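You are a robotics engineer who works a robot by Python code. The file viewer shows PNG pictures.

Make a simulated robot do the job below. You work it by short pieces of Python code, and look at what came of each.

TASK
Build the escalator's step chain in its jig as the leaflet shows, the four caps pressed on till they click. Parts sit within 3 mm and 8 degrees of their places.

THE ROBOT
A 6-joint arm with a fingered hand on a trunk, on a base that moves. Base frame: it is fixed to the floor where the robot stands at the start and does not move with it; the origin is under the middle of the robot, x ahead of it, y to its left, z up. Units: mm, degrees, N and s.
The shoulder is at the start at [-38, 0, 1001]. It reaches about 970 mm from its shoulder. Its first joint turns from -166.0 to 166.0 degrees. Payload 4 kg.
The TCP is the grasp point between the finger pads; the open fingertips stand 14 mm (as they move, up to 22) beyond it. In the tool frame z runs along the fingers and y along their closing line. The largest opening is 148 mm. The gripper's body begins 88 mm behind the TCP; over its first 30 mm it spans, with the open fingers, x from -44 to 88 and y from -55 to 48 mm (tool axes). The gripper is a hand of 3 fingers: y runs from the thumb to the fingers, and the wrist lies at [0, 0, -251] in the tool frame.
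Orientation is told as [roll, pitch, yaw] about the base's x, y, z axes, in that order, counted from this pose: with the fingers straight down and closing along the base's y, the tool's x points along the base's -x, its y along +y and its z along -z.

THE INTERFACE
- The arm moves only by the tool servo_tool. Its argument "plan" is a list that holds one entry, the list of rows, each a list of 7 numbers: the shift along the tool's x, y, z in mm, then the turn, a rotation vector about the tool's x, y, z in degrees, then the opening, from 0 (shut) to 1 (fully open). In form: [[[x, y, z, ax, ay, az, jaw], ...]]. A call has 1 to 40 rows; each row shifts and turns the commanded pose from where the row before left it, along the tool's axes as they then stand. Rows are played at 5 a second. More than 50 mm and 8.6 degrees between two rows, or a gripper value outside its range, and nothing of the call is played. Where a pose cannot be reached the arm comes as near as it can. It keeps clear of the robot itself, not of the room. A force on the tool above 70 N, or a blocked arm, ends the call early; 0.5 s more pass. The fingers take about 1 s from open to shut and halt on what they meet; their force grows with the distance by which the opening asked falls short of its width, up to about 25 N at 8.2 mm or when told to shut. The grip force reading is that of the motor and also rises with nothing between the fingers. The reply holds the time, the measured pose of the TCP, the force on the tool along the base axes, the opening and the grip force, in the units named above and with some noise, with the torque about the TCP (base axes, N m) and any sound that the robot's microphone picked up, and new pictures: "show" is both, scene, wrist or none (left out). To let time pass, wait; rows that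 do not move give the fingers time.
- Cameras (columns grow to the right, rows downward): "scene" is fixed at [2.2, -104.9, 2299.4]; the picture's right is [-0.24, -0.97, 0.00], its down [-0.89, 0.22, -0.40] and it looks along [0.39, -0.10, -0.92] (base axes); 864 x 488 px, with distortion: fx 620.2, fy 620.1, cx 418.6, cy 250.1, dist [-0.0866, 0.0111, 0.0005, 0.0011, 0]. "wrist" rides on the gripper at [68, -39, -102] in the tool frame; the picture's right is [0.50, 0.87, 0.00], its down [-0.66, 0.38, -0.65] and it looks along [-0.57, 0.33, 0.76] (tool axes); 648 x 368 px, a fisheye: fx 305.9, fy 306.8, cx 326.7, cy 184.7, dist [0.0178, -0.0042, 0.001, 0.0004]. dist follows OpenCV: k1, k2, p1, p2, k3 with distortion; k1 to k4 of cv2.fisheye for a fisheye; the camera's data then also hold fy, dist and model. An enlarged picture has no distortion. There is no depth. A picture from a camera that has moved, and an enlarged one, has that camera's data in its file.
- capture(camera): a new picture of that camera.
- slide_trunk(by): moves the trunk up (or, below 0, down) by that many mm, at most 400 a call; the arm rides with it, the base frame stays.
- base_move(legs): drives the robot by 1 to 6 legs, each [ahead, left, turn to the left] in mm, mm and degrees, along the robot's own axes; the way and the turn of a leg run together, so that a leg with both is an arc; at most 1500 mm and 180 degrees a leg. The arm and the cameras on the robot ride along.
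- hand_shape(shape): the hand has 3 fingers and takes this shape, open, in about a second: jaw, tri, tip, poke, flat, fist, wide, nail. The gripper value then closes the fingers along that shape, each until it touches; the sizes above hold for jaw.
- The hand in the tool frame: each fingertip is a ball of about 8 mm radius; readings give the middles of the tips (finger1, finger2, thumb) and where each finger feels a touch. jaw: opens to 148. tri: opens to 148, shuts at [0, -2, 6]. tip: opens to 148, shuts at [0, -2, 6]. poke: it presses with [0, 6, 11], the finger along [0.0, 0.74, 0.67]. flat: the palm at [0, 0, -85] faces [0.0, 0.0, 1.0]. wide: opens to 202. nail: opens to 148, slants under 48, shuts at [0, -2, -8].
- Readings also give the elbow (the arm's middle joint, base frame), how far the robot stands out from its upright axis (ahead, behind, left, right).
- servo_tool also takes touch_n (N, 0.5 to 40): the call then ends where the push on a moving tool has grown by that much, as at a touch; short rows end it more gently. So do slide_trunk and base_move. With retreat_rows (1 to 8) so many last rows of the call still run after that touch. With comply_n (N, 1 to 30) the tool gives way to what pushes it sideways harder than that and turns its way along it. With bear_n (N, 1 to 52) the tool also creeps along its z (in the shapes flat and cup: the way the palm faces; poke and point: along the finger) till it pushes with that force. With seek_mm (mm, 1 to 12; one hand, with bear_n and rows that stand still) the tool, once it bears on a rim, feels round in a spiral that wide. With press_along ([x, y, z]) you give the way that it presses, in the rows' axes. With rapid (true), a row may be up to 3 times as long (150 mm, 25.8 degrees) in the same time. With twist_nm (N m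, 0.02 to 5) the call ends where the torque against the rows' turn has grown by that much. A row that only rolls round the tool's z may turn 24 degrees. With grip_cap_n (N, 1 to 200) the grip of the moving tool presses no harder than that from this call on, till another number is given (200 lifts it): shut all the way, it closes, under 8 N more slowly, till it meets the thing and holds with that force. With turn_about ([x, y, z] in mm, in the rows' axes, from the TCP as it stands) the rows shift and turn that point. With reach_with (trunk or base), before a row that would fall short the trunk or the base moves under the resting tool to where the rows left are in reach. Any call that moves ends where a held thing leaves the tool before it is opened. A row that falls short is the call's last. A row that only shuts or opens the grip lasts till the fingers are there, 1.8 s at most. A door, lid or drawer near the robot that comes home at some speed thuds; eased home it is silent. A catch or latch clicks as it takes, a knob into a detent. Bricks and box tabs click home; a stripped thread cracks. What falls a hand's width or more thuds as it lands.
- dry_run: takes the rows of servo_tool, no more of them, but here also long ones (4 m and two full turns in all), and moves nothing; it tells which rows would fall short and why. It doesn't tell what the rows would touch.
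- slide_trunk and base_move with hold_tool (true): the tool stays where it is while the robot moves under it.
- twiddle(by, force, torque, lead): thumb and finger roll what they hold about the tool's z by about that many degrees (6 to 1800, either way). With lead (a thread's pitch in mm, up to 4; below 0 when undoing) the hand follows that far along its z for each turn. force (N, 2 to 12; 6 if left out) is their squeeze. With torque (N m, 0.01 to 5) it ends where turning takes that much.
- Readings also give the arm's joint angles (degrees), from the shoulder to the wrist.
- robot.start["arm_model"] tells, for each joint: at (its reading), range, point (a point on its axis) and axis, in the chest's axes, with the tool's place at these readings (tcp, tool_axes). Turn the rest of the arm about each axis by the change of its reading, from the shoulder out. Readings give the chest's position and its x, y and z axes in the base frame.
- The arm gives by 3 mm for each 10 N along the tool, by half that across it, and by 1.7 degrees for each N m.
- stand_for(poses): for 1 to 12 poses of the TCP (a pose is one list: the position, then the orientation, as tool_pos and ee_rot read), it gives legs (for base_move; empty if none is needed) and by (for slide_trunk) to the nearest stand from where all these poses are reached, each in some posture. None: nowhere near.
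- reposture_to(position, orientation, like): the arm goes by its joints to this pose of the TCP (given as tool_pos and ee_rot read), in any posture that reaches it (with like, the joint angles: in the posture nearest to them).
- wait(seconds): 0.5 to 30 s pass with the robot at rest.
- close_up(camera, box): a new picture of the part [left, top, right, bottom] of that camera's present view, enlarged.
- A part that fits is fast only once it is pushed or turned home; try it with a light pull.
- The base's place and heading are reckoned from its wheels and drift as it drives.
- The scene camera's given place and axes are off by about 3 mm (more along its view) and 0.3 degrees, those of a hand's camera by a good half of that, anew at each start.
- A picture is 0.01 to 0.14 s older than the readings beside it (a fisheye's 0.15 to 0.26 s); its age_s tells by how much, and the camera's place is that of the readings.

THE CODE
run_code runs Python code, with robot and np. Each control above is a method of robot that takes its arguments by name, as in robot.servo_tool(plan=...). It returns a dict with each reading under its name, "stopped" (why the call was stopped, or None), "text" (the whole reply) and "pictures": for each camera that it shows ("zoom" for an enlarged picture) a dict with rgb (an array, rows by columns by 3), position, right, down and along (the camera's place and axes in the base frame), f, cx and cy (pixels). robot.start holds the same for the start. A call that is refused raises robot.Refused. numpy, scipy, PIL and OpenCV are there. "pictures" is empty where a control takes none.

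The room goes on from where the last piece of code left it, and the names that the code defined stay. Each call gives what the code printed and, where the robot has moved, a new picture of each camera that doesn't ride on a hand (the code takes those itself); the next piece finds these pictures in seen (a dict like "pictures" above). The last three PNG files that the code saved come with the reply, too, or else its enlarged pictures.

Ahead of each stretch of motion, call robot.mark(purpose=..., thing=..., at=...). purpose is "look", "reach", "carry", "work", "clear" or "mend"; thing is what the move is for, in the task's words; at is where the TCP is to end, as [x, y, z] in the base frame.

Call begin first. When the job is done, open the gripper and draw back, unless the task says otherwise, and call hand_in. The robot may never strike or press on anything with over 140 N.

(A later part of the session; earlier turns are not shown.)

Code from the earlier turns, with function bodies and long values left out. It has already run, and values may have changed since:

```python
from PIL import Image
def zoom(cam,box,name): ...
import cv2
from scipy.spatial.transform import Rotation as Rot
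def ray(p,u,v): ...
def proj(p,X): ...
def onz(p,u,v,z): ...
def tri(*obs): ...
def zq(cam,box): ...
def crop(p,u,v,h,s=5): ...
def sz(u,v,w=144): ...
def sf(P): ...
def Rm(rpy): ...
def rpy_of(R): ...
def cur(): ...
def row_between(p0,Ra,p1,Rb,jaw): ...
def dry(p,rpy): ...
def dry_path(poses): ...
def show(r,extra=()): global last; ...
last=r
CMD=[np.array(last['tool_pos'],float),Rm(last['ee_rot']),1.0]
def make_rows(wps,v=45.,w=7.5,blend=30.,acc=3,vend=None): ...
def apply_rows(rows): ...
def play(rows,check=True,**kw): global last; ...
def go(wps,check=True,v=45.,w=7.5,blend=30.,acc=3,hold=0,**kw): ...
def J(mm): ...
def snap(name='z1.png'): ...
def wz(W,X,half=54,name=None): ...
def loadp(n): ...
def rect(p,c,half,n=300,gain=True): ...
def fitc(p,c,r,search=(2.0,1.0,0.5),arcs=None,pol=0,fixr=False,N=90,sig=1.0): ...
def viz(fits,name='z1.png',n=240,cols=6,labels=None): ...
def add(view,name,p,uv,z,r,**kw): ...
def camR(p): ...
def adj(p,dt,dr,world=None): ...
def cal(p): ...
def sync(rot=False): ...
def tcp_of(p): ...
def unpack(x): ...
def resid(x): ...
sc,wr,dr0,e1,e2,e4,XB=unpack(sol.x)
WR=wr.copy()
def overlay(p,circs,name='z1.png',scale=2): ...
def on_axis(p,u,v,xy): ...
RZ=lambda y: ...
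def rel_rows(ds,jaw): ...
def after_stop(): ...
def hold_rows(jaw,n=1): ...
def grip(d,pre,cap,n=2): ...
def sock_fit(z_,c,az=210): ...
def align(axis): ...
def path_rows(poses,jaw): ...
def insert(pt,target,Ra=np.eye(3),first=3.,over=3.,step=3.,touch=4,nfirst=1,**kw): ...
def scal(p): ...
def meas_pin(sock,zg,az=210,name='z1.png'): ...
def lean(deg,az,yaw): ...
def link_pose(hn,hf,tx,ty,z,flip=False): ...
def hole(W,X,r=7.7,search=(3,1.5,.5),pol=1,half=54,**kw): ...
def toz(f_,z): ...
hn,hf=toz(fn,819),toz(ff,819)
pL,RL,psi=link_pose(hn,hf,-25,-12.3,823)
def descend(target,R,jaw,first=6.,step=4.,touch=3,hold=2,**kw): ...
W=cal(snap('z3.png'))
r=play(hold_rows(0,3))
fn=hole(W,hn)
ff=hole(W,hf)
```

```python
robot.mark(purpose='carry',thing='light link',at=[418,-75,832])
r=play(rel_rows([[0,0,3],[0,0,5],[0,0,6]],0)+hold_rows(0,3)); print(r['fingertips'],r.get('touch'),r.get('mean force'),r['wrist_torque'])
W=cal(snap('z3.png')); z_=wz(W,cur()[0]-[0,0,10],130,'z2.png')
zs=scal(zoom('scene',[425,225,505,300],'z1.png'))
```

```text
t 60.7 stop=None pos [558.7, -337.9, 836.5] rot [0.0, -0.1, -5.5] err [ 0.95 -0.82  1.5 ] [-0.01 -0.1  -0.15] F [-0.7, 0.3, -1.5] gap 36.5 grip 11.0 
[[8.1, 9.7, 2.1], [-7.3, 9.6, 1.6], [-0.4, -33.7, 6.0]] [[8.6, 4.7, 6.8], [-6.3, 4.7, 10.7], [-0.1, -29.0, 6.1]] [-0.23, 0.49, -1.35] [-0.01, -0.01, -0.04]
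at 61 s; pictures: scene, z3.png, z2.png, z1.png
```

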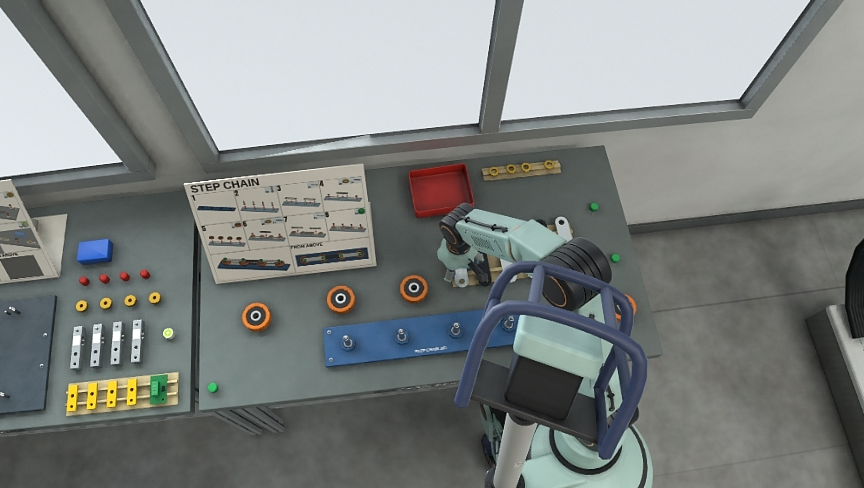

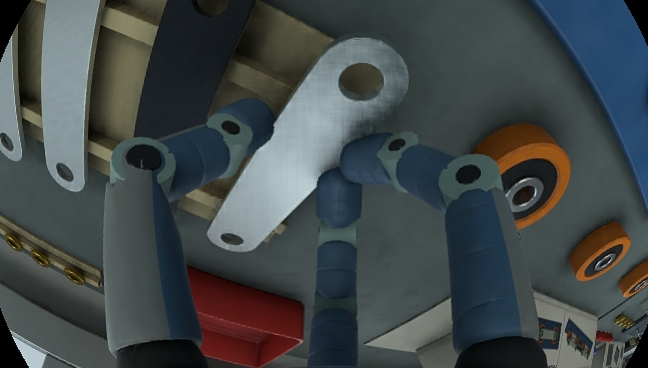

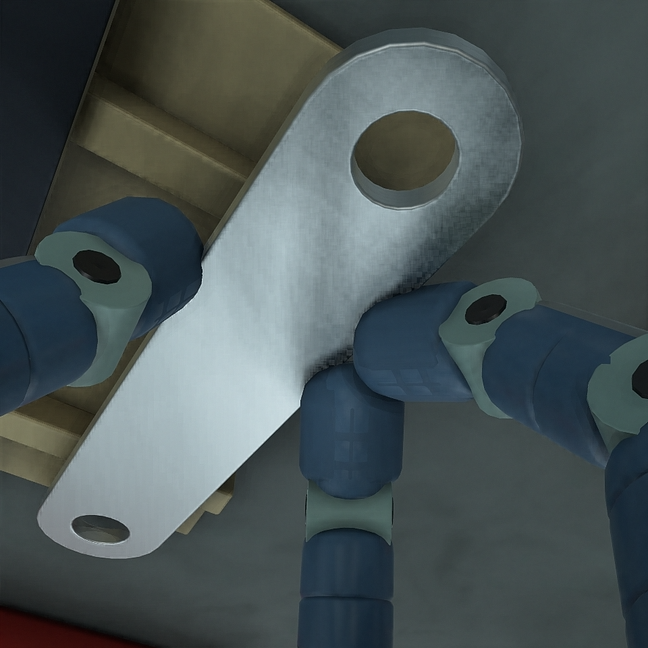

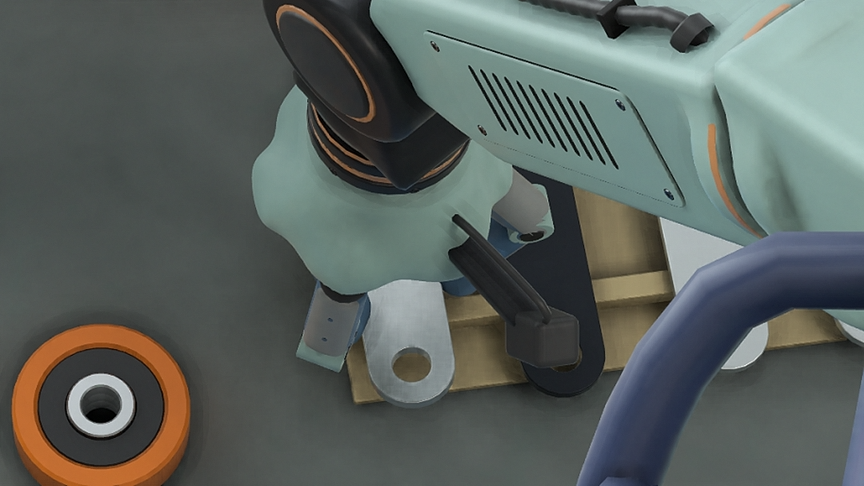

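```python
robot.mark(purpose='mend',thing='light link',at=[584,-339,827])
r=play(rel_rows([[0,0,-4],[0,0,-5],[0,0,-3]],0)+rel_rows([[0,0,1.5]],J(50))+rel_rows([[0,0,4]],J(61))+hold_rows(J(61),3)); print(r['fingertips'],r.get('touch'),r.get('mean force'))
W=cal(snap('z3.png')); z_=wz(W,cur()[0]-[0,0,10],130,'z2.png')
fn=hole(W,hn,search=(4,2,1,.5)); ff=hole(W,hf,search=(4,2,1,.5)); print(np.linalg.norm(fn['c']-ff['c'])); viz([fn,ff])
```

```text
t 62.8 stop=None pos [558.8, -336.7, 830.2] rot [0.0, -0.1, -5.5] err [1.05 0.38 1.7 ] [-0.01 -0.1  -0.15] F [-0.8, 0.9, 0.2] gap 61.1 grip 0.0 
[[33.1, 19.0, 5.5], [-33.1, 18.8, 6.9], [0.2, -38.9, 6.6]] None [-0.2, -0.09, 0.24]
circle [ 518.06 -342.58  819.  ] d 15.64 inl 0.92
circle [ 651.76 -359.56  819.  ] d 15.74 inl 0.88
134.7716878524144
at 63 s; pictures: scene, z3.png, z2.png, z1.png
```

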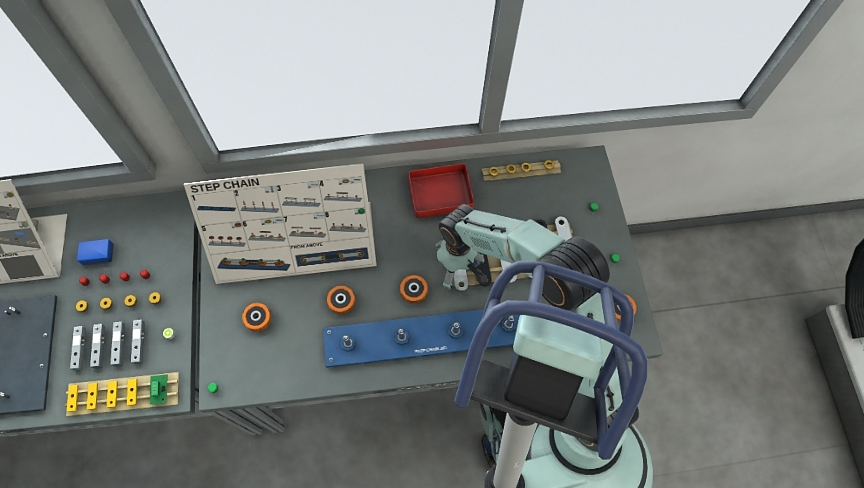

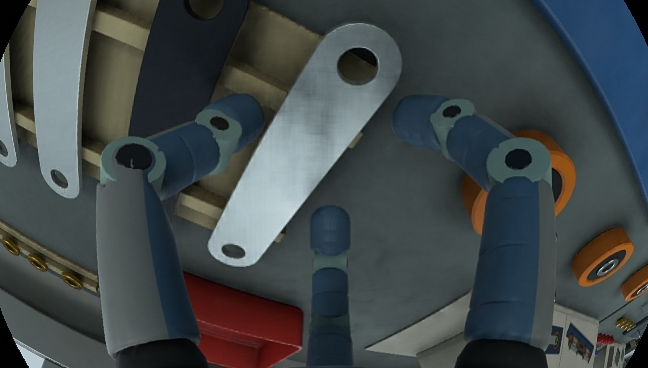

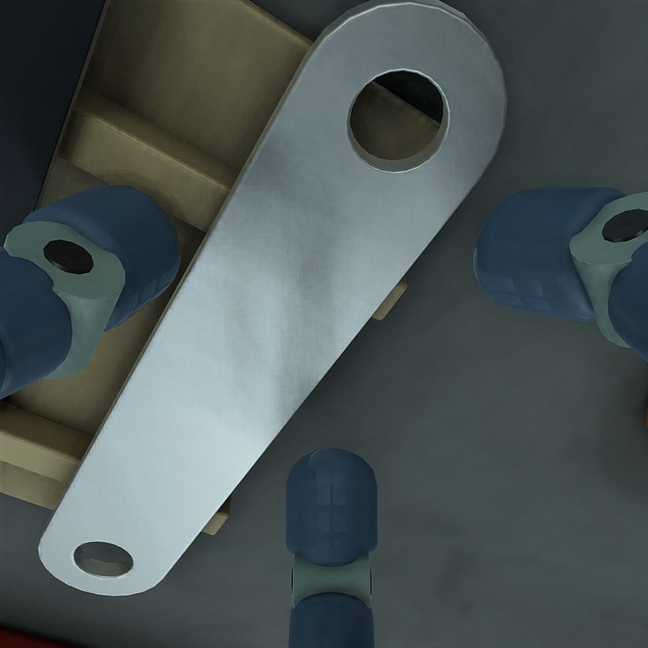

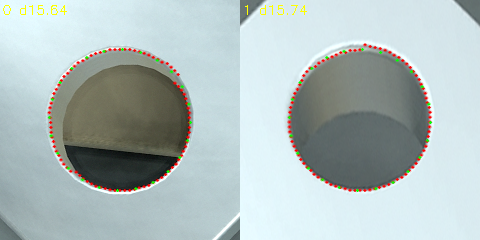

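```python
hn,hf=toz(fn,820),toz(ff,820)
pL,RL,psi=link_pose(hn,hf,0,-12.8,827.5); print(hn,hf,pL,psi)
pend=CMD[0]+(pL-cur()[0])
r=go([(pend+[0,0,2.5],RL,J(61)),(pend,RL,J(61))],v=14,acc=1,blend=0)
r=play(hold_rows(J(34),2),grip_cap_n=2.5); print(r['fingertips'],r.get('touch'),r.get('mean force'))
W=cal(snap('z3.png')); z_=wz(W,cur()[0]-[0,0,10],130,'z2.png')
```

```text
[ 517.79 -342.82  820.  ] [ 650.29 -359.65  820.  ] [ 585.65 -338.54  827.5 ] -7.239239669770328
t 63.8 stop=None pos [584.7, -339.3, 827.9] rot [0.0, 0.1, -7.2] err [ 0.11 -0.38  2.1 ] [0.01 0.1  0.04] F [-0.6, 0.6, -1.2] gap 61.3 grip 0.1 
t 65.0 stop=None pos [584.2, -338.2, 828.8] rot [0.0, 0.0, -7.2] err [-0.39  0.72  3.  ] [-0.   -0.    0.04] F [0.3, -1.0, 2.4] gap 42.9 grip 2.8 
[[23.2, 14.7, 5.3], [-22.0, 14.0, 6.0], [-0.1, -29.3, 6.0]] [[22.8, 8.6, 8.9], [-22.0, 9.2, 9.2], [0.1, -24.9, 9.1]] [-0.32, -0.24, 0.78]
at 65 s; pictures: scene, z3.png, z2.png
```

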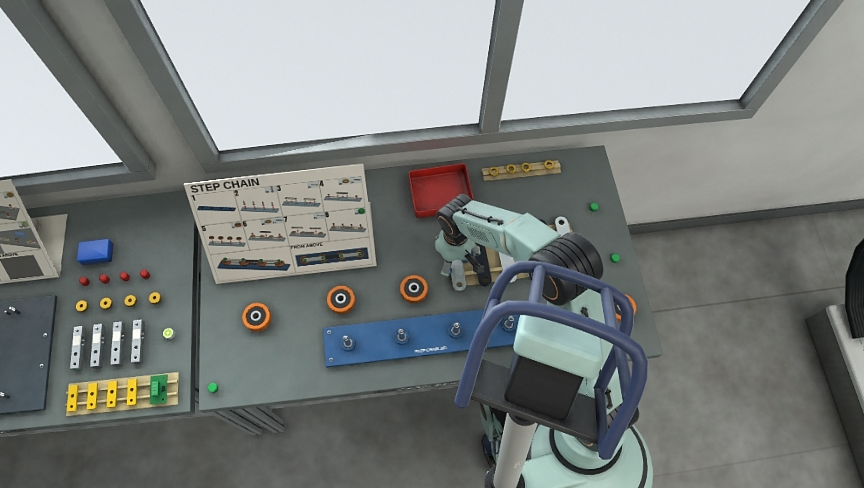

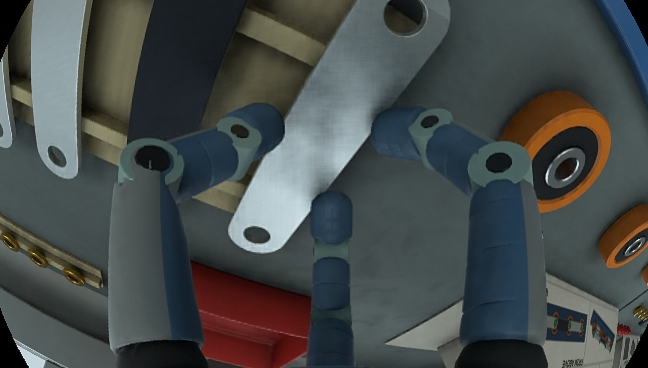

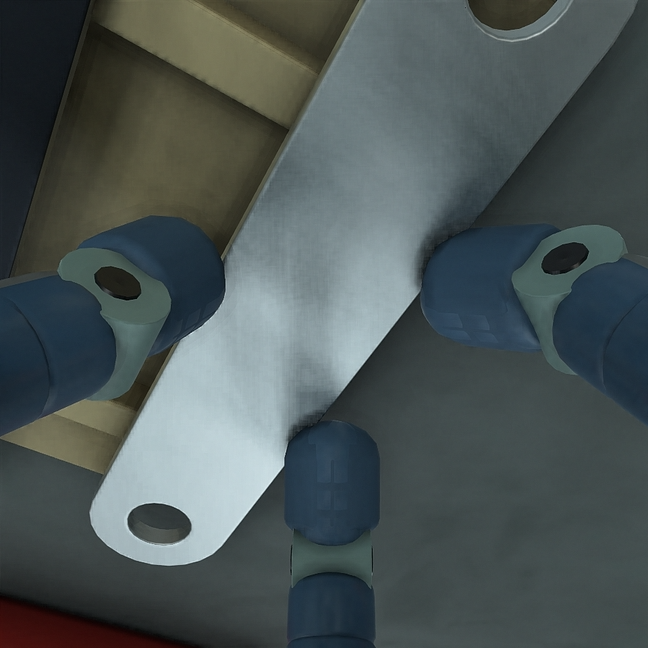

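```python
r=play(rel_rows([[0,0,-2],[0,0,-2],[0,0,-1.5]],J(46))+hold_rows(J(46),1),touch_n=9); print(r['fingertips'],r.get('touch'),r.get('mean force'))
if r['stopped']: after_stop()
```

```text
t 66.3 stop=None pos [585.8, -338.9, 821.7] rot [0.0, 0.0, -7.2] err [1.21 0.02 1.4 ] [-0.   -0.    0.04] F [-1.0, 0.0, 0.5] gap 48.6 grip 2.8 
[[29.0, 16.0, 6.0], [-27.6, 16.0, 5.0], [0.2, -32.5, 5.3]] [[28.5, 8.9, 6.3], [-28.7, 9.3, 5.6], [-0.6, -25.6, 5.7]] None
at 66 s; pictures: scene
```

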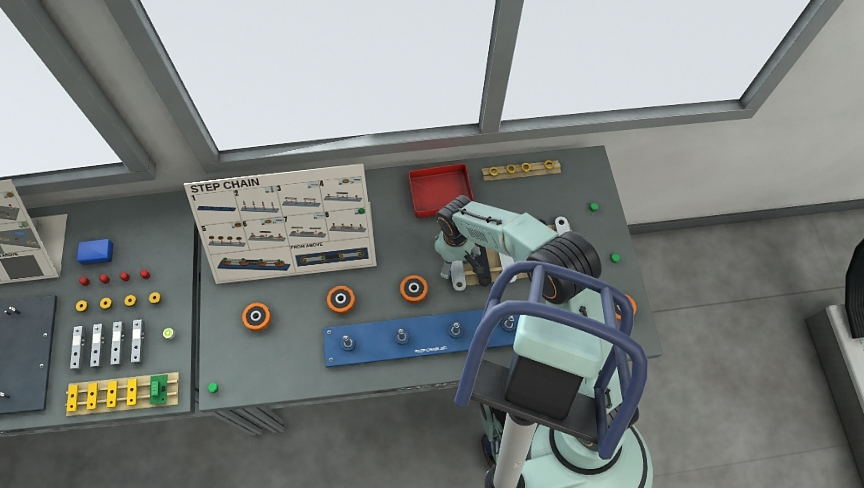

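```python
r=play(hold_rows(0,3),grip_cap_n=8); print(r['fingertips'],r.get('touch'),r.get('mean force'))
robot.mark(purpose='carry',thing='light link',at=[437,-99,832])
r=play(rel_rows([[0,0,4],[0,0,8],[0,0,8]],0)+hold_rows(0,3)); print(r['fingertips'],r.get('touch'),r.get('mean force'),r['wrist_torque'])
W=cal(snap('z3.png')); z_=wz(W,cur()[0]-[0,0,10],130,'z2.png')
```

```text
t 67.2 stop=None pos [585.8, -338.6, 821.8] rot [0.1, 0.0, -7.2] err [1.21 0.32 1.5 ] [ 0.1  -0.01  0.04] F [0.6, 0.2, 0.2] gap 43.0 grip 8.1 
[[20.1, 14.3, 4.6], [-21.4, 14.3, 5.1], [-0.1, -30.6, 5.7]] [[20.4, 9.5, 5.3], [-20.6, 8.5, 4.9], [0.2, -25.0, 6.0]] [0.2, -0.46, 0.08]
t 68.5 stop=None pos [585.0, -337.7, 840.9] rot [0.1, 0.0, -7.2] err [0.41 1.22 0.6 ] [ 0.1  -0.01  0.04] F [0.0, 0.2, -1.9] gap 43.2 grip 7.6 
[[22.0, 13.4, 4.4], [-21.8, 12.4, 4.2], [-0.1, -31.3, 5.8]] [[21.9, 7.4, 4.5], [-22.0, 7.2, 5.7], [-0.3, -26.6, 5.7]] [0.16, -0.28, -1.86] [0.01, -0.01, 0.01]
at 69 s; pictures: scene, z3.png, z2.png
```

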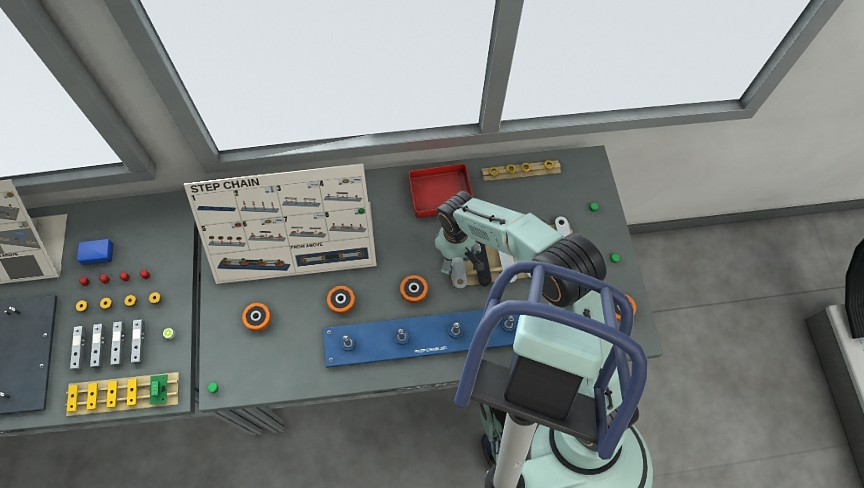

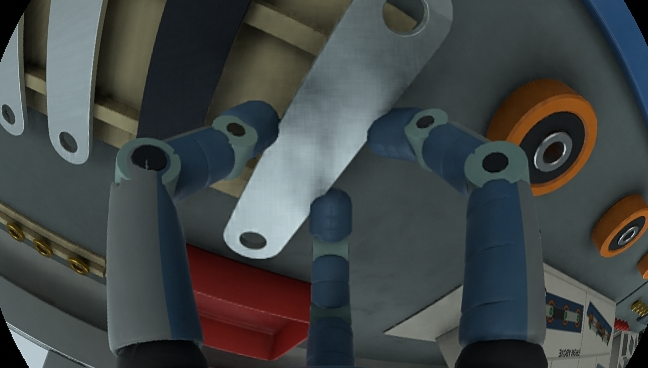

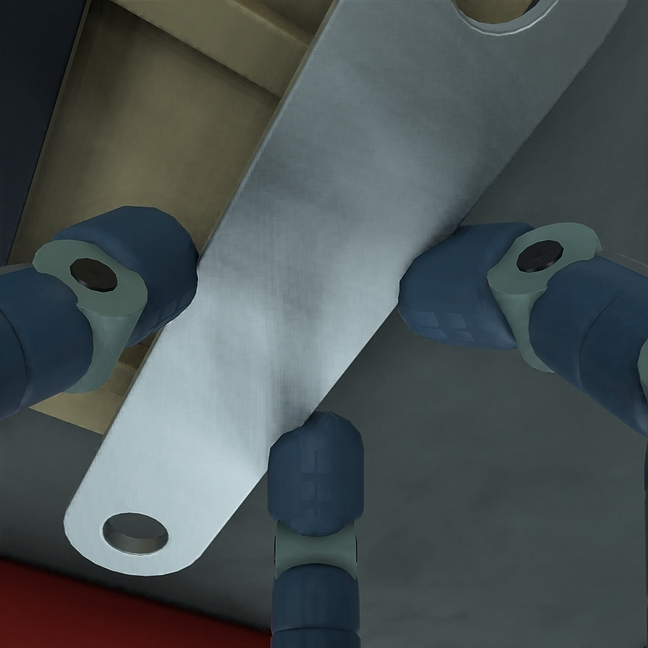

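```python
def T2B(x): tp,Rt=cur(); return tp+Rt@np.array(x,float)
def B2T(X): tp,Rt=cur(); return Rt.T@(np.array(X,float)-tp)
def wzz(W,X,half=54):
    u,v=proj(W,X); hv=half*368/648
    u=np.clip(u,half,648-half); v=np.clip(v,hv,368-hv)
    return cal(zq('wrist',[u-half,v-hv,u+half,v+hv]))
def held_link(W,ty=-9.6,tz=2.5,pol=1,show=True):
    zn=wzz(W,T2B([66.6,ty,tz]),70); zf=wzz(W,T2B([-66.6,ty,tz]),54)
    fn=fitc(zn,T2B([66.6,ty,tz]),7.75,search=(4,2,1,.5),pol=pol); ff=fitc(zf,T2B([-66.6,ty,tz]),7.75,search=(4,2,1,.5),pol=pol)
    for f_ in (fn,ff): print('hole',f_['c'],B2T(f_['c']),'d',round(2*f_['r'],2),'inl',round(f_['inl'],2))
    print('pitch',round(np.linalg.norm(fn['c']-ff['c']),2))
    if show: viz([fn,ff],n=360)
    return fn,ff
fn,ff=held_link(W)
```

```text
hole [ 517.42 -340.38  838.38] [ 66.71 -11.14   2.5 ] d 15.91 inl 1.0
hole [ 651.55 -357.65  838.38] [-68.53 -11.45   2.5 ] d 15.88 inl 0.92
pitch 135.23
at 69 s; pictures: z1.png
```

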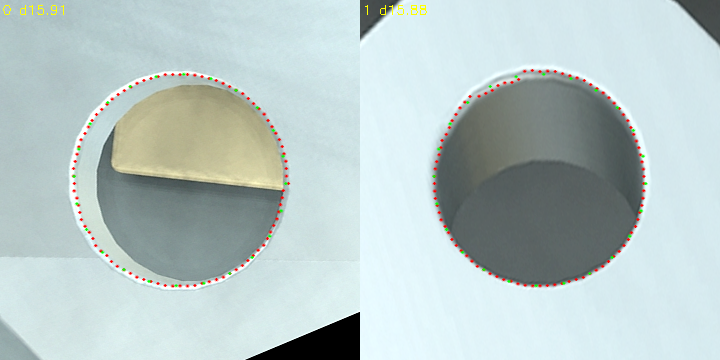

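```python
RC=np.array([[0.5,0.8660,0],[-0.6547,0.378,-0.6547],[-0.567,0.3273,0.7559]]).T
u_,_,vt=np.linalg.svd(RC); RC=u_@vt
def cal(p):
    q=adj(p,WR[:3],WR[3:]); Rt=camR(p)@RC.T; q['tool']=(np.array(p['position'])-Rt@np.array([67.9,-39,-102.]),Rt); return q
TP=[None,None]
def look(name=None):
    W=cal(snap(name)); TP[:]=W['tool']; return W
def T2B(x): return TP[0]+TP[1]@np.array(x,float)
def B2T(X): return TP[1].T@(np.array(X,float)-TP[0])
W=look(); print(TP[0],rpy_of(TP[1]),last['tool_pos'],last['ee_rot'])
fn,ff=held_link(W,tz=1.0)
```

```text
[ 585.19 -340.74  841.95] [-0.01  0.03 -7.21] [585.0, -337.7, 840.9] [0.1, 0.0, -7.2]
hole [ 517.33 -341.12  841.  ] [67.28 -8.89  1.  ] d 15.53 inl 1.0
hole [ 648.24 -357.92  840.92] [-64.7   -9.13   1.  ] d 15.51 inl 0.92
pitch 131.98
at 69 s; pictures: z1.png
```

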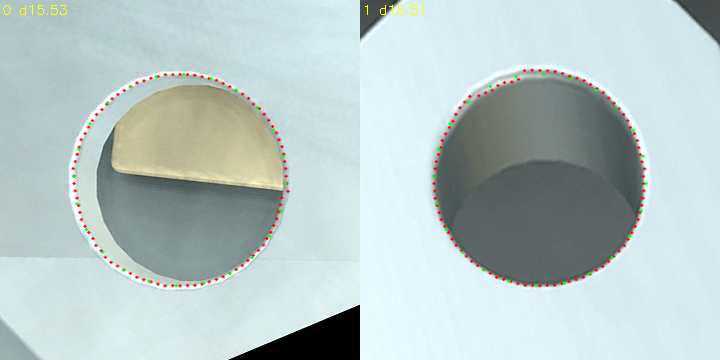

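```python
ref=None
for i in range(4):
    if i: r=robot.wait(seconds=0.5); last=r
    z_=cal(zq('wrist',[500,105,608,166])); g=cv2.cvtColor(z_['rgb'],cv2.COLOR_RGB2GRAY).astype(np.float32)
    if ref is None: ref=g
    f_=fitc(z_,onz(z_,*proj(z_,XB['r3']),826.3),13,search=(4,2,1,.5),pol=-1,arcs=[(0,359)])
    print(last['time'],last['tool_pos'],last['joint angles'],z_['tool'][0],rpy_of(z_['tool'][1]),np.array(cv2.phaseCorrelate(ref[200:500,250:600],g[200:500,250:600])[0]),f_['c'])
Image.fromarray(z_['rgb']).save('z1.png'); print(z_['f'],CMD[0])
```

```text
68.5 [585.0, -337.7, 840.9] [-21.7, 21.0, 0.0, 101.4, -5.7, 47.2, -57.9] [ 585.19 -340.74  841.95] [-0.01  0.03 -7.21] [0. 0.] [ 536.02 -223.82  826.3 ]
69.0 [585.0, -337.7, 840.7] [-21.7, 21.0, 0.0, 101.4, -5.7, 47.2, -57.9] [ 585.18 -340.74  841.84] [-0.01  0.04 -7.21] [0.99 0.78] [ 536.02 -223.68  826.3 ]
69.5 [585.1, -337.7, 841.2] [-21.7, 21.0, 0.0, 101.4, -5.7, 47.3, -57.9] [ 585.29 -340.74  842.24] [-0.01  0.04 -7.21] [-0.3  -1.48] [ 536.03 -223.71  826.3 ]
70.0 [585.1, -337.7, 841.1] [-21.7, 21.0, 0.0, 101.4, -5.7, 47.3, -57.9] [ 585.29 -340.74  842.14] [-0.01  0.04 -7.21] [-0.34 -1.03] [ 536.02 -223.8   826.3 ]
935.1 [ 584.59 -338.92  840.3 ]
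at 70 s; pictures: scene, z1.png
```

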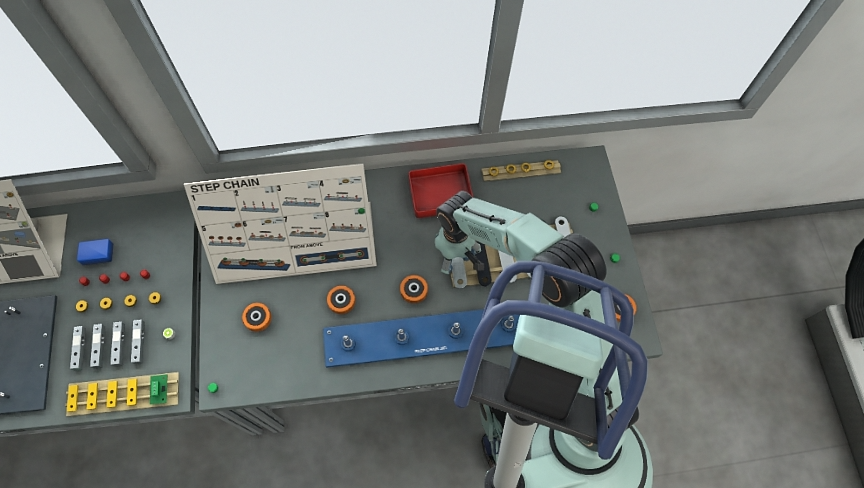

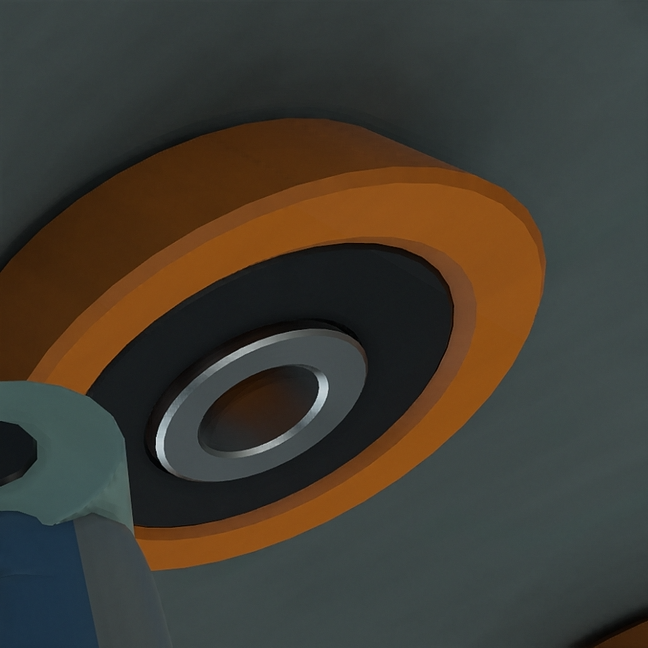

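```python
def look(name=None):
    W=cal(snap(name)); TP[:]=W['tool']; print('tool',TP[0],rpy_of(TP[1]),'cmd off',TP[0]-CMD[0],Rot.from_matrix(TP[1]@CMD[1].T).as_rotvec(degrees=True)); CMD[0]=TP[0].copy(); return W
PIN={1:np.array([436.4,-32.1]),2:np.array([419.5,-163.9]),3:np.array([402.2,-296.1]),4:np.array([385.2,-428.1])}
def link_place(a,b,tn,tf,z):
    """tool pose that puts tool points tn, tf (xy) over pins a, b"""
    d=PIN[a]-PIN[b]; ang=np.degrees(np.arctan2(d[1],d[0])); e=RZ(0)@np.r_[np.array(tn[:2])-np.array(tf[:2]),0]
    psi=ang-np.degrees(np.arctan2(e[1],e[0])); psi=(psi+270)%360-270; R=RZ(psi)
    return np.r_[(PIN[a]+PIN[b])/2,z]-R@np.r_[(np.array(tn[:2])+np.array(tf[:2]))/2,0],R,psi
W=look()
pH,RH,psi=link_place(1,2,[67.3,-8.6],[-66,-8.85],890); print(pH,psi)
robot.mark(purpose='carry',thing='light link',at=[*pH[:2],830])
r=go([([*CMD[0][:2],903],CMD[1],0),([*pH[:2],905],RH,0),(pH,RH,0)],hold=2,v=38,w=7,blend=28)
print(r['fingertips'],r.get('touch'),r.get('mean force'))
W=look('z3.png')
zn=wzz(W,T2B([66.6,-8.7,2]),70); zf=wzz(W,T2B([-66.6,-8.7,8]),54)
Image.fromarray(np.hstack([zn['rgb'],zf['rgb']])).save('z2.png')
```

```text
tool [ 585.29 -340.74  842.14] [-0.01  0.04 -7.21] cmd off [ 0.7  -1.82  1.84] [-0.01  0.04  0.03]
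[436.52 -99.74 890.  ] -97.19939984150665
t 74.1 stop=None pos [435.5, -97.5, 890.0] rot [-0.1, 0.1, -97.2] err [-1.02  2.24  0.  ] [ 0.11  0.09 -0.  ] F [0.3, -0.2, -1.8] gap 43.2 grip 8.0 
[[22.0, 13.4, 4.4], [-21.8, 12.4, 4.2], [-0.1, -31.3, 5.8]] [[22.1, 6.3, 4.7], [-21.4, 6.7, 4.8], [0.0, -26.9, 5.4]] [-0.52, -0.03, -1.92]
tool [435.84 -99.03 891.02] [ -0.02   0.13 -97.24] cmd off [-0.69  0.71  1.02] [ 0.14  0.   -0.04]
at 74 s; pictures: scene, z3.png, z2.png
```

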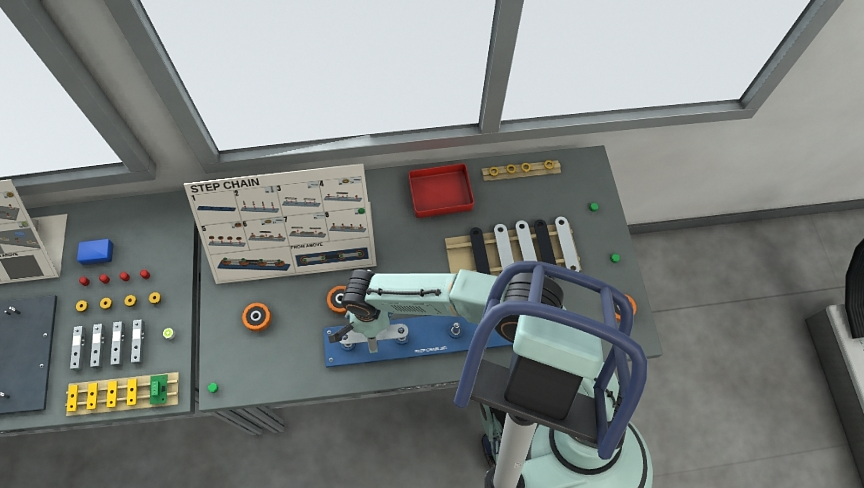

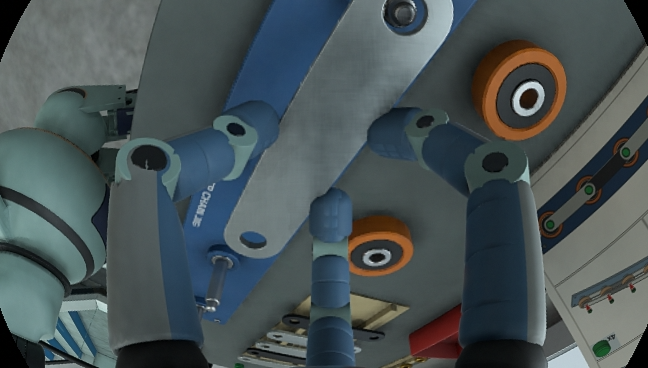

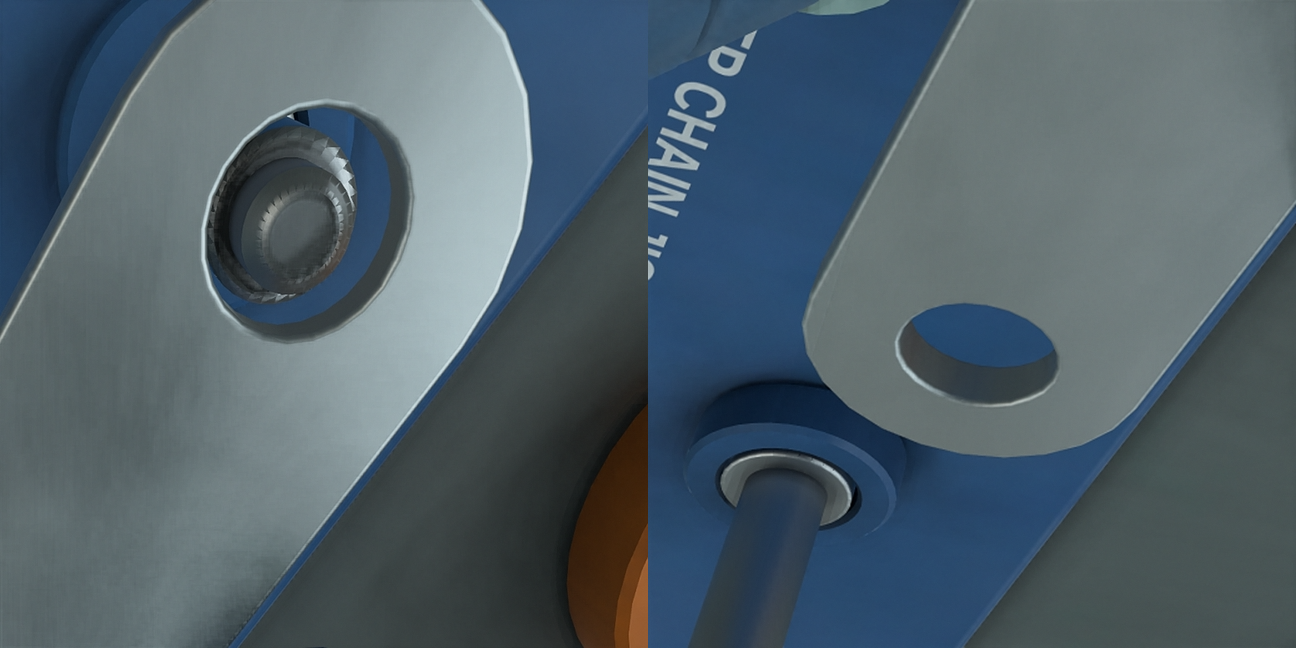

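```python
fn=fitc(zn,T2B([67.3,-8.6,2]),7.8,search=(1.5,.7,.4),pol=1); ff=fitc(zf,T2B([-66,-8.85,2]),7.8,search=(2,1,.5),pol=1)
pt=fitc(zn,onz(zn,303,236,877.4),3.1,search=(.6,.3))
s3f=fitc(zf,[*PIN[3],823],12.35,search=(2,1,.4),pol=1,arcs=[(0,190)])
for f_ in (fn,ff,pt,s3f): print(f_['c'],B2T(f_['c']),round(2*f_['r'],2),round(f_['inl'],2))
viz([fn,ff,pt,s3f],n=320)
zs=scal(zoom('scene',[325,305,425,365],'z2.png'))
```

```text
[435.83 -31.14 889.18] [67.35 -8.56  2.  ] 15.67 0.92
[ 418.81 -163.02  888.87] [-65.63  -8.83   2.  ] 15.36 0.98
[439.29 -32.22 877.4 ] [66.68 -4.98 13.78] 6.26 0.77
[ 402.12 -298.4   823.  ] [-202.19   -8.31   67.55] 25.7 0.73
at 74 s; pictures: z1.png, z2.png
```

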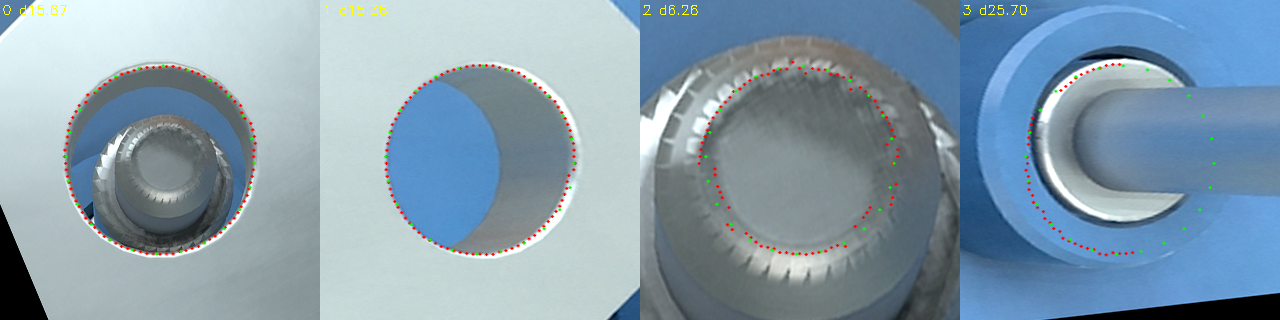

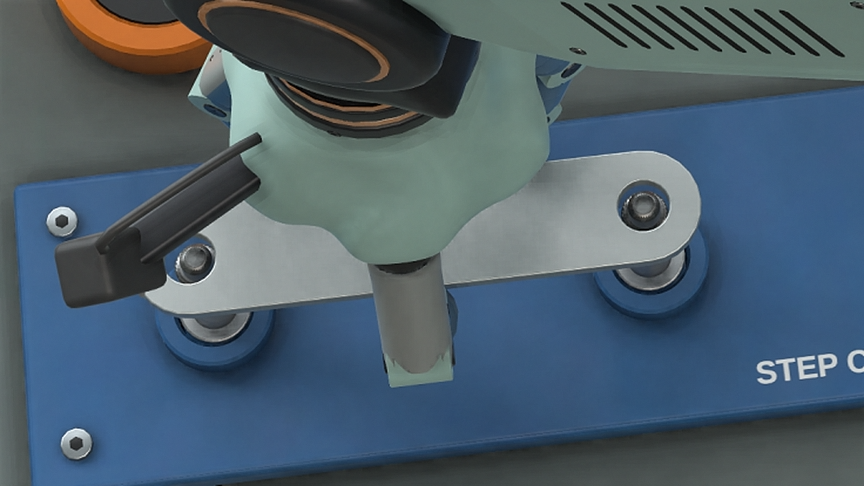

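```python
h2=fitc(zs,onz(zs,644,205,889),7.75,search=(1.5,.7,.4),pol=1); p2=fitc(zs,onz(zs,645,205,877.4),4.7,search=(.8,.4),pol=-1)
h1=fitc(zs,onz(zs,189,256,889),7.75,search=(1.5,.7,.4),pol=1,arcs=[(150,10)],fixr=True); p1=fitc(zs,onz(zs,194,258,877.4),4.7,search=(.8,.4),pol=-1)
viz([h1,p1,h2,p2],n=320)
for f_ in (h1,p1,h2,p2): print(f_['c'],2*f_['r'])
print(p1['c']-h1['c'],p2['c']-h2['c'])
```

```text
[432.02 -31.43 889.  ] 15.5
[434.93 -32.43 877.4 ] 7.740322018007274
[ 414.9  -163.65  889.  ] 15.399318386191696
[ 418.32 -165.08  877.4 ] 8.541006596615226
[  2.92  -1.   -11.6 ] [  3.42  -1.43 -11.6 ]
at 74 s; pictures: z1.png
```

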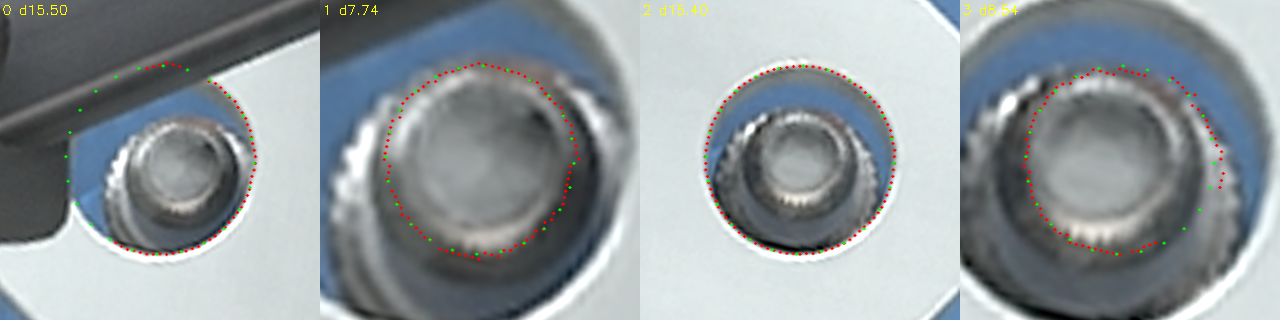

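```python
def lower(dxy,zend,first=3.,step=4.5,touch=3.5,dR=np.eye(3),slow_until=None,**kw):
    p=CMD[0]+[dxy[0],dxy[1],-first]; Rn=dR@CMD[1]; poses=[(p.copy(),Rn)]
    while p[2]>zend+1e-6:
        st_=3. if (slow_until is not None and p[2]>slow_until) or p[2]-zend<7 else step
        p=p-[0,0,min(st_,p[2]-zend)]; poses.append((p.copy(),Rn))
    r=play(path_rows(poses,0),touch_n=touch,**kw)
    if r['stopped']: after_stop()
    print(r['fingertips'],r.get('touch'))
    return r
r=lower([3.35,-1.0],827.5,slow_until=876)
W=look('z3.png'); zs=scal(zoom('scene',[325,305,425,365],'z2.png'))
```

```text
t 78.0 stop=stopped in row 17: the force on the tool changed by as much as was asked; the commanded pose now lies on the row's line, as far along as the tool got pos [439.7, -99.9, 830.6] rot [-0.2, 0.1, -97.2] err [0.51 0.13 3.1 ] [ 0.12  0.19 -0.  ] F [-0.3, 0.6, -1.1] gap 42.5 grip 8.5 
[[18.0, 14.3, 4.2], [-18.1, 13.1, 2.7], [-0.1, -31.3, 5.8]] [[17.7, 8.0, 3.4], [-18.2, 8.4, 4.0], [-0.4, -25.8, 6.1]]
tool [439.66 -98.93 830.81] [ -0.23   0.2  -97.16] cmd off [0.47 1.1  0.21] [0.22 0.21 0.03]
at 78 s; pictures: scene, z3.png, z2.png
```

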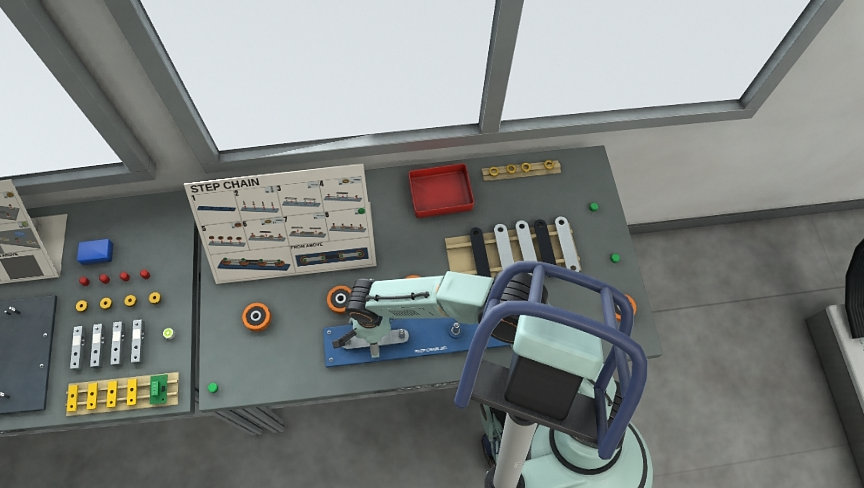

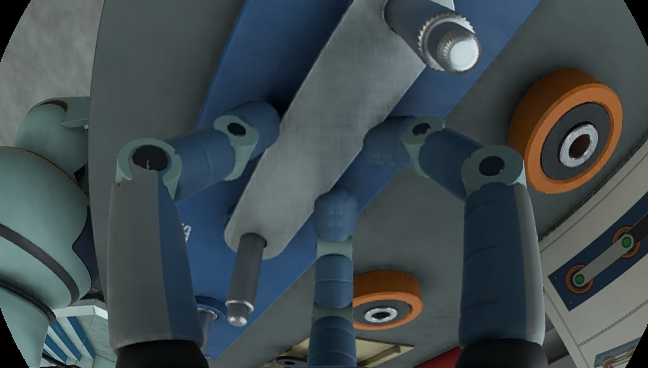

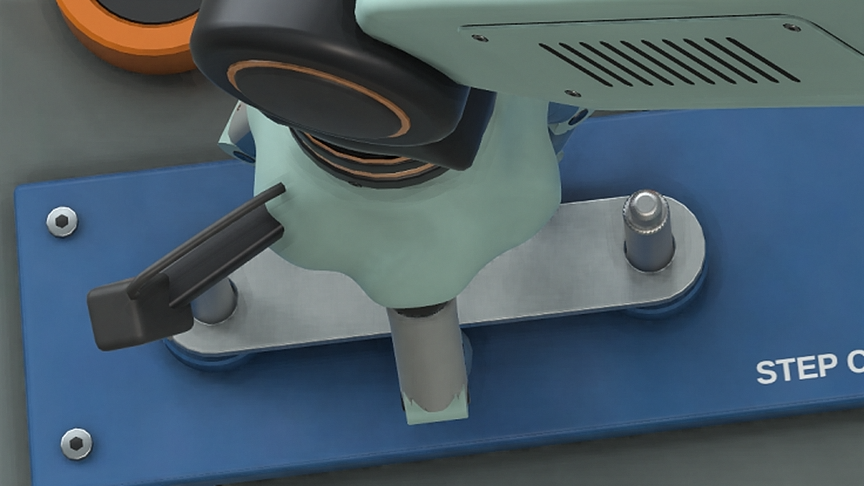

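```python
robot.mark(purpose='clear',thing='light link',at=[440,-99,905])
r=play(hold_rows(J(58),1))
W=look(); zn=wzz(W,T2B([0,0,0]),130); Image.fromarray(zn['rgb']).save('z1.png'); ZREL=(zn,last['fingertips'])
pL,RL,psi=link_pose(XB['L6n'],XB['L6f'],0,-9,845); print(pL,psi)
robot.mark(purpose='reach',thing='light link',at=[*pL[:2],822])
r=go([([*CMD[0][:2],908],CMD[1],J(58)),([*pL[:2],900],RL,J(58)),(pL,RL,J(58))],hold=2)
W=look('z3.png')
def rack_link(W,hn,hf,pol=1,z=819.7):
    out=[]
    for X in (hn,hf):
        X=np.r_[X[:2],z]; z_=wzz(W,X,70 if B2T(X)[0]>0 else 54); f_=fitc(z_,X,7.75,search=(3,1.5,.7,.4),pol=pol); out.append(f_); print('hole',f_['c'],B2T(f_['c']),round(2*f_['r'],2),round(f_['inl'],2))
    print('pitch',np.linalg.norm(out[0]['c']-out[1]['c'])); viz(out,'z2.png',n=300); return out
fn,ff=rack_link(W,XB['L6n'],XB['L6f'])
```

```text
t 79.1 stop=None pos [440.5, -99.4, 830.8] rot [-0.1, 0.1, -97.2] err [ 0.84 -0.47 -0.01] [ 0.11  0.09 -0.  ] F [0.4, -0.4, -0.5] gap 57.3 grip 0.1 
tool [ 440.53 -100.97  830.53] [ -0.14   0.15 -97.22] cmd off [ 0.88 -2.03 -0.28] [ 0.17  0.12 -0.02]
[ 556.31 -632.24  845.  ] -5.316482764367784
t 83.2 stop=None pos [554.6, -631.0, 846.2] rot [-0.2, 0.1, -5.4] err [-1.71  1.24  1.2 ] [-0.19  0.12 -0.08] F [0.1, -0.6, -0.2] gap 57.9 grip 0.1 
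tool [ 555.68 -630.53  845.15] [-0.14  0.05 -5.42] cmd off [-0.64  1.71  0.15] [-0.13  0.06 -0.11]
hole [ 489.46 -635.33  819.7 ] [ 65.45 -10.98  25.53] 15.5 0.99
hole [ 622.6  -650.06  819.7 ] [-68.49 -13.05  25.42] 15.68 0.91
pitch 133.95375689456034
at 83 s; pictures: scene, z1.png, z3.png, z2.png
```

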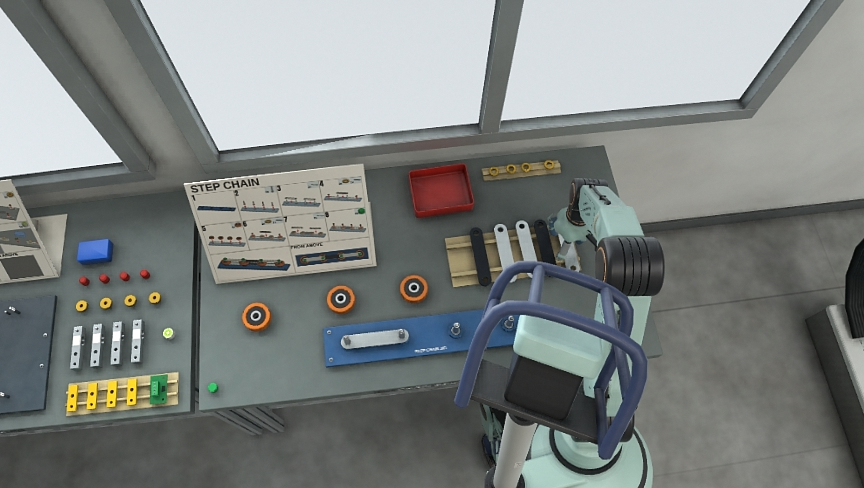

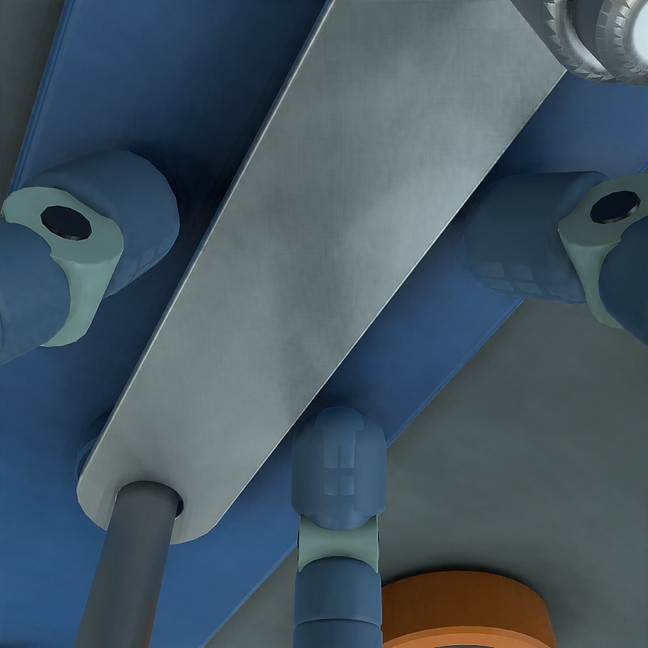

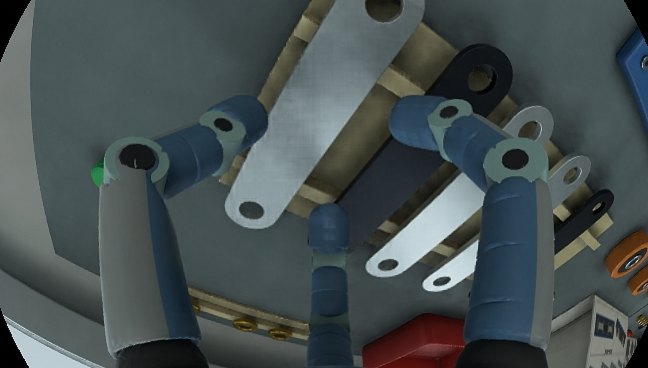

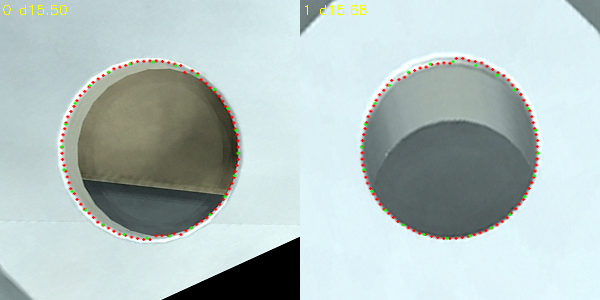

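```python
def balls(zf,tips,rad=8,scale=2,name='z1.png',dt=np.zeros(3)):
    tp,Rt=zf['tool']; im=overlay(zf,[],None,scale).copy()
    for t in tips:
        X=tp+Rt@(np.array(t)+dt); o=zf['position']; d=(X-o)/np.linalg.norm(X-o); e1=np.cross(d,[0,0,1]); e1/=np.linalg.norm(e1); e2=np.cross(d,e1)
        for rr_,col in ((0.1,(255,255,0)),(rad,(255,0,0)),(10.5,(0,255,0))):
            for u,v in proj(zf,[X+rr_*(np.cos(a_)*e1+np.sin(a_)*e2) for a_ in np.radians(np.arange(0,360,8))]): cv2.circle(im,(int(u*scale),int(v*scale)),1,col,-1)
    Image.fromarray(im).save(name)
zf=cal(zq('wrist',[200,70,460,265])); print(last['fingertips']); balls(zf,last['fingertips'])
```

```text
[[30.3, 17.9, 6.0], [-31.4, 18.1, 6.4], [0.1, -37.3, 6.2]]
at 83 s; pictures: z1.png
```

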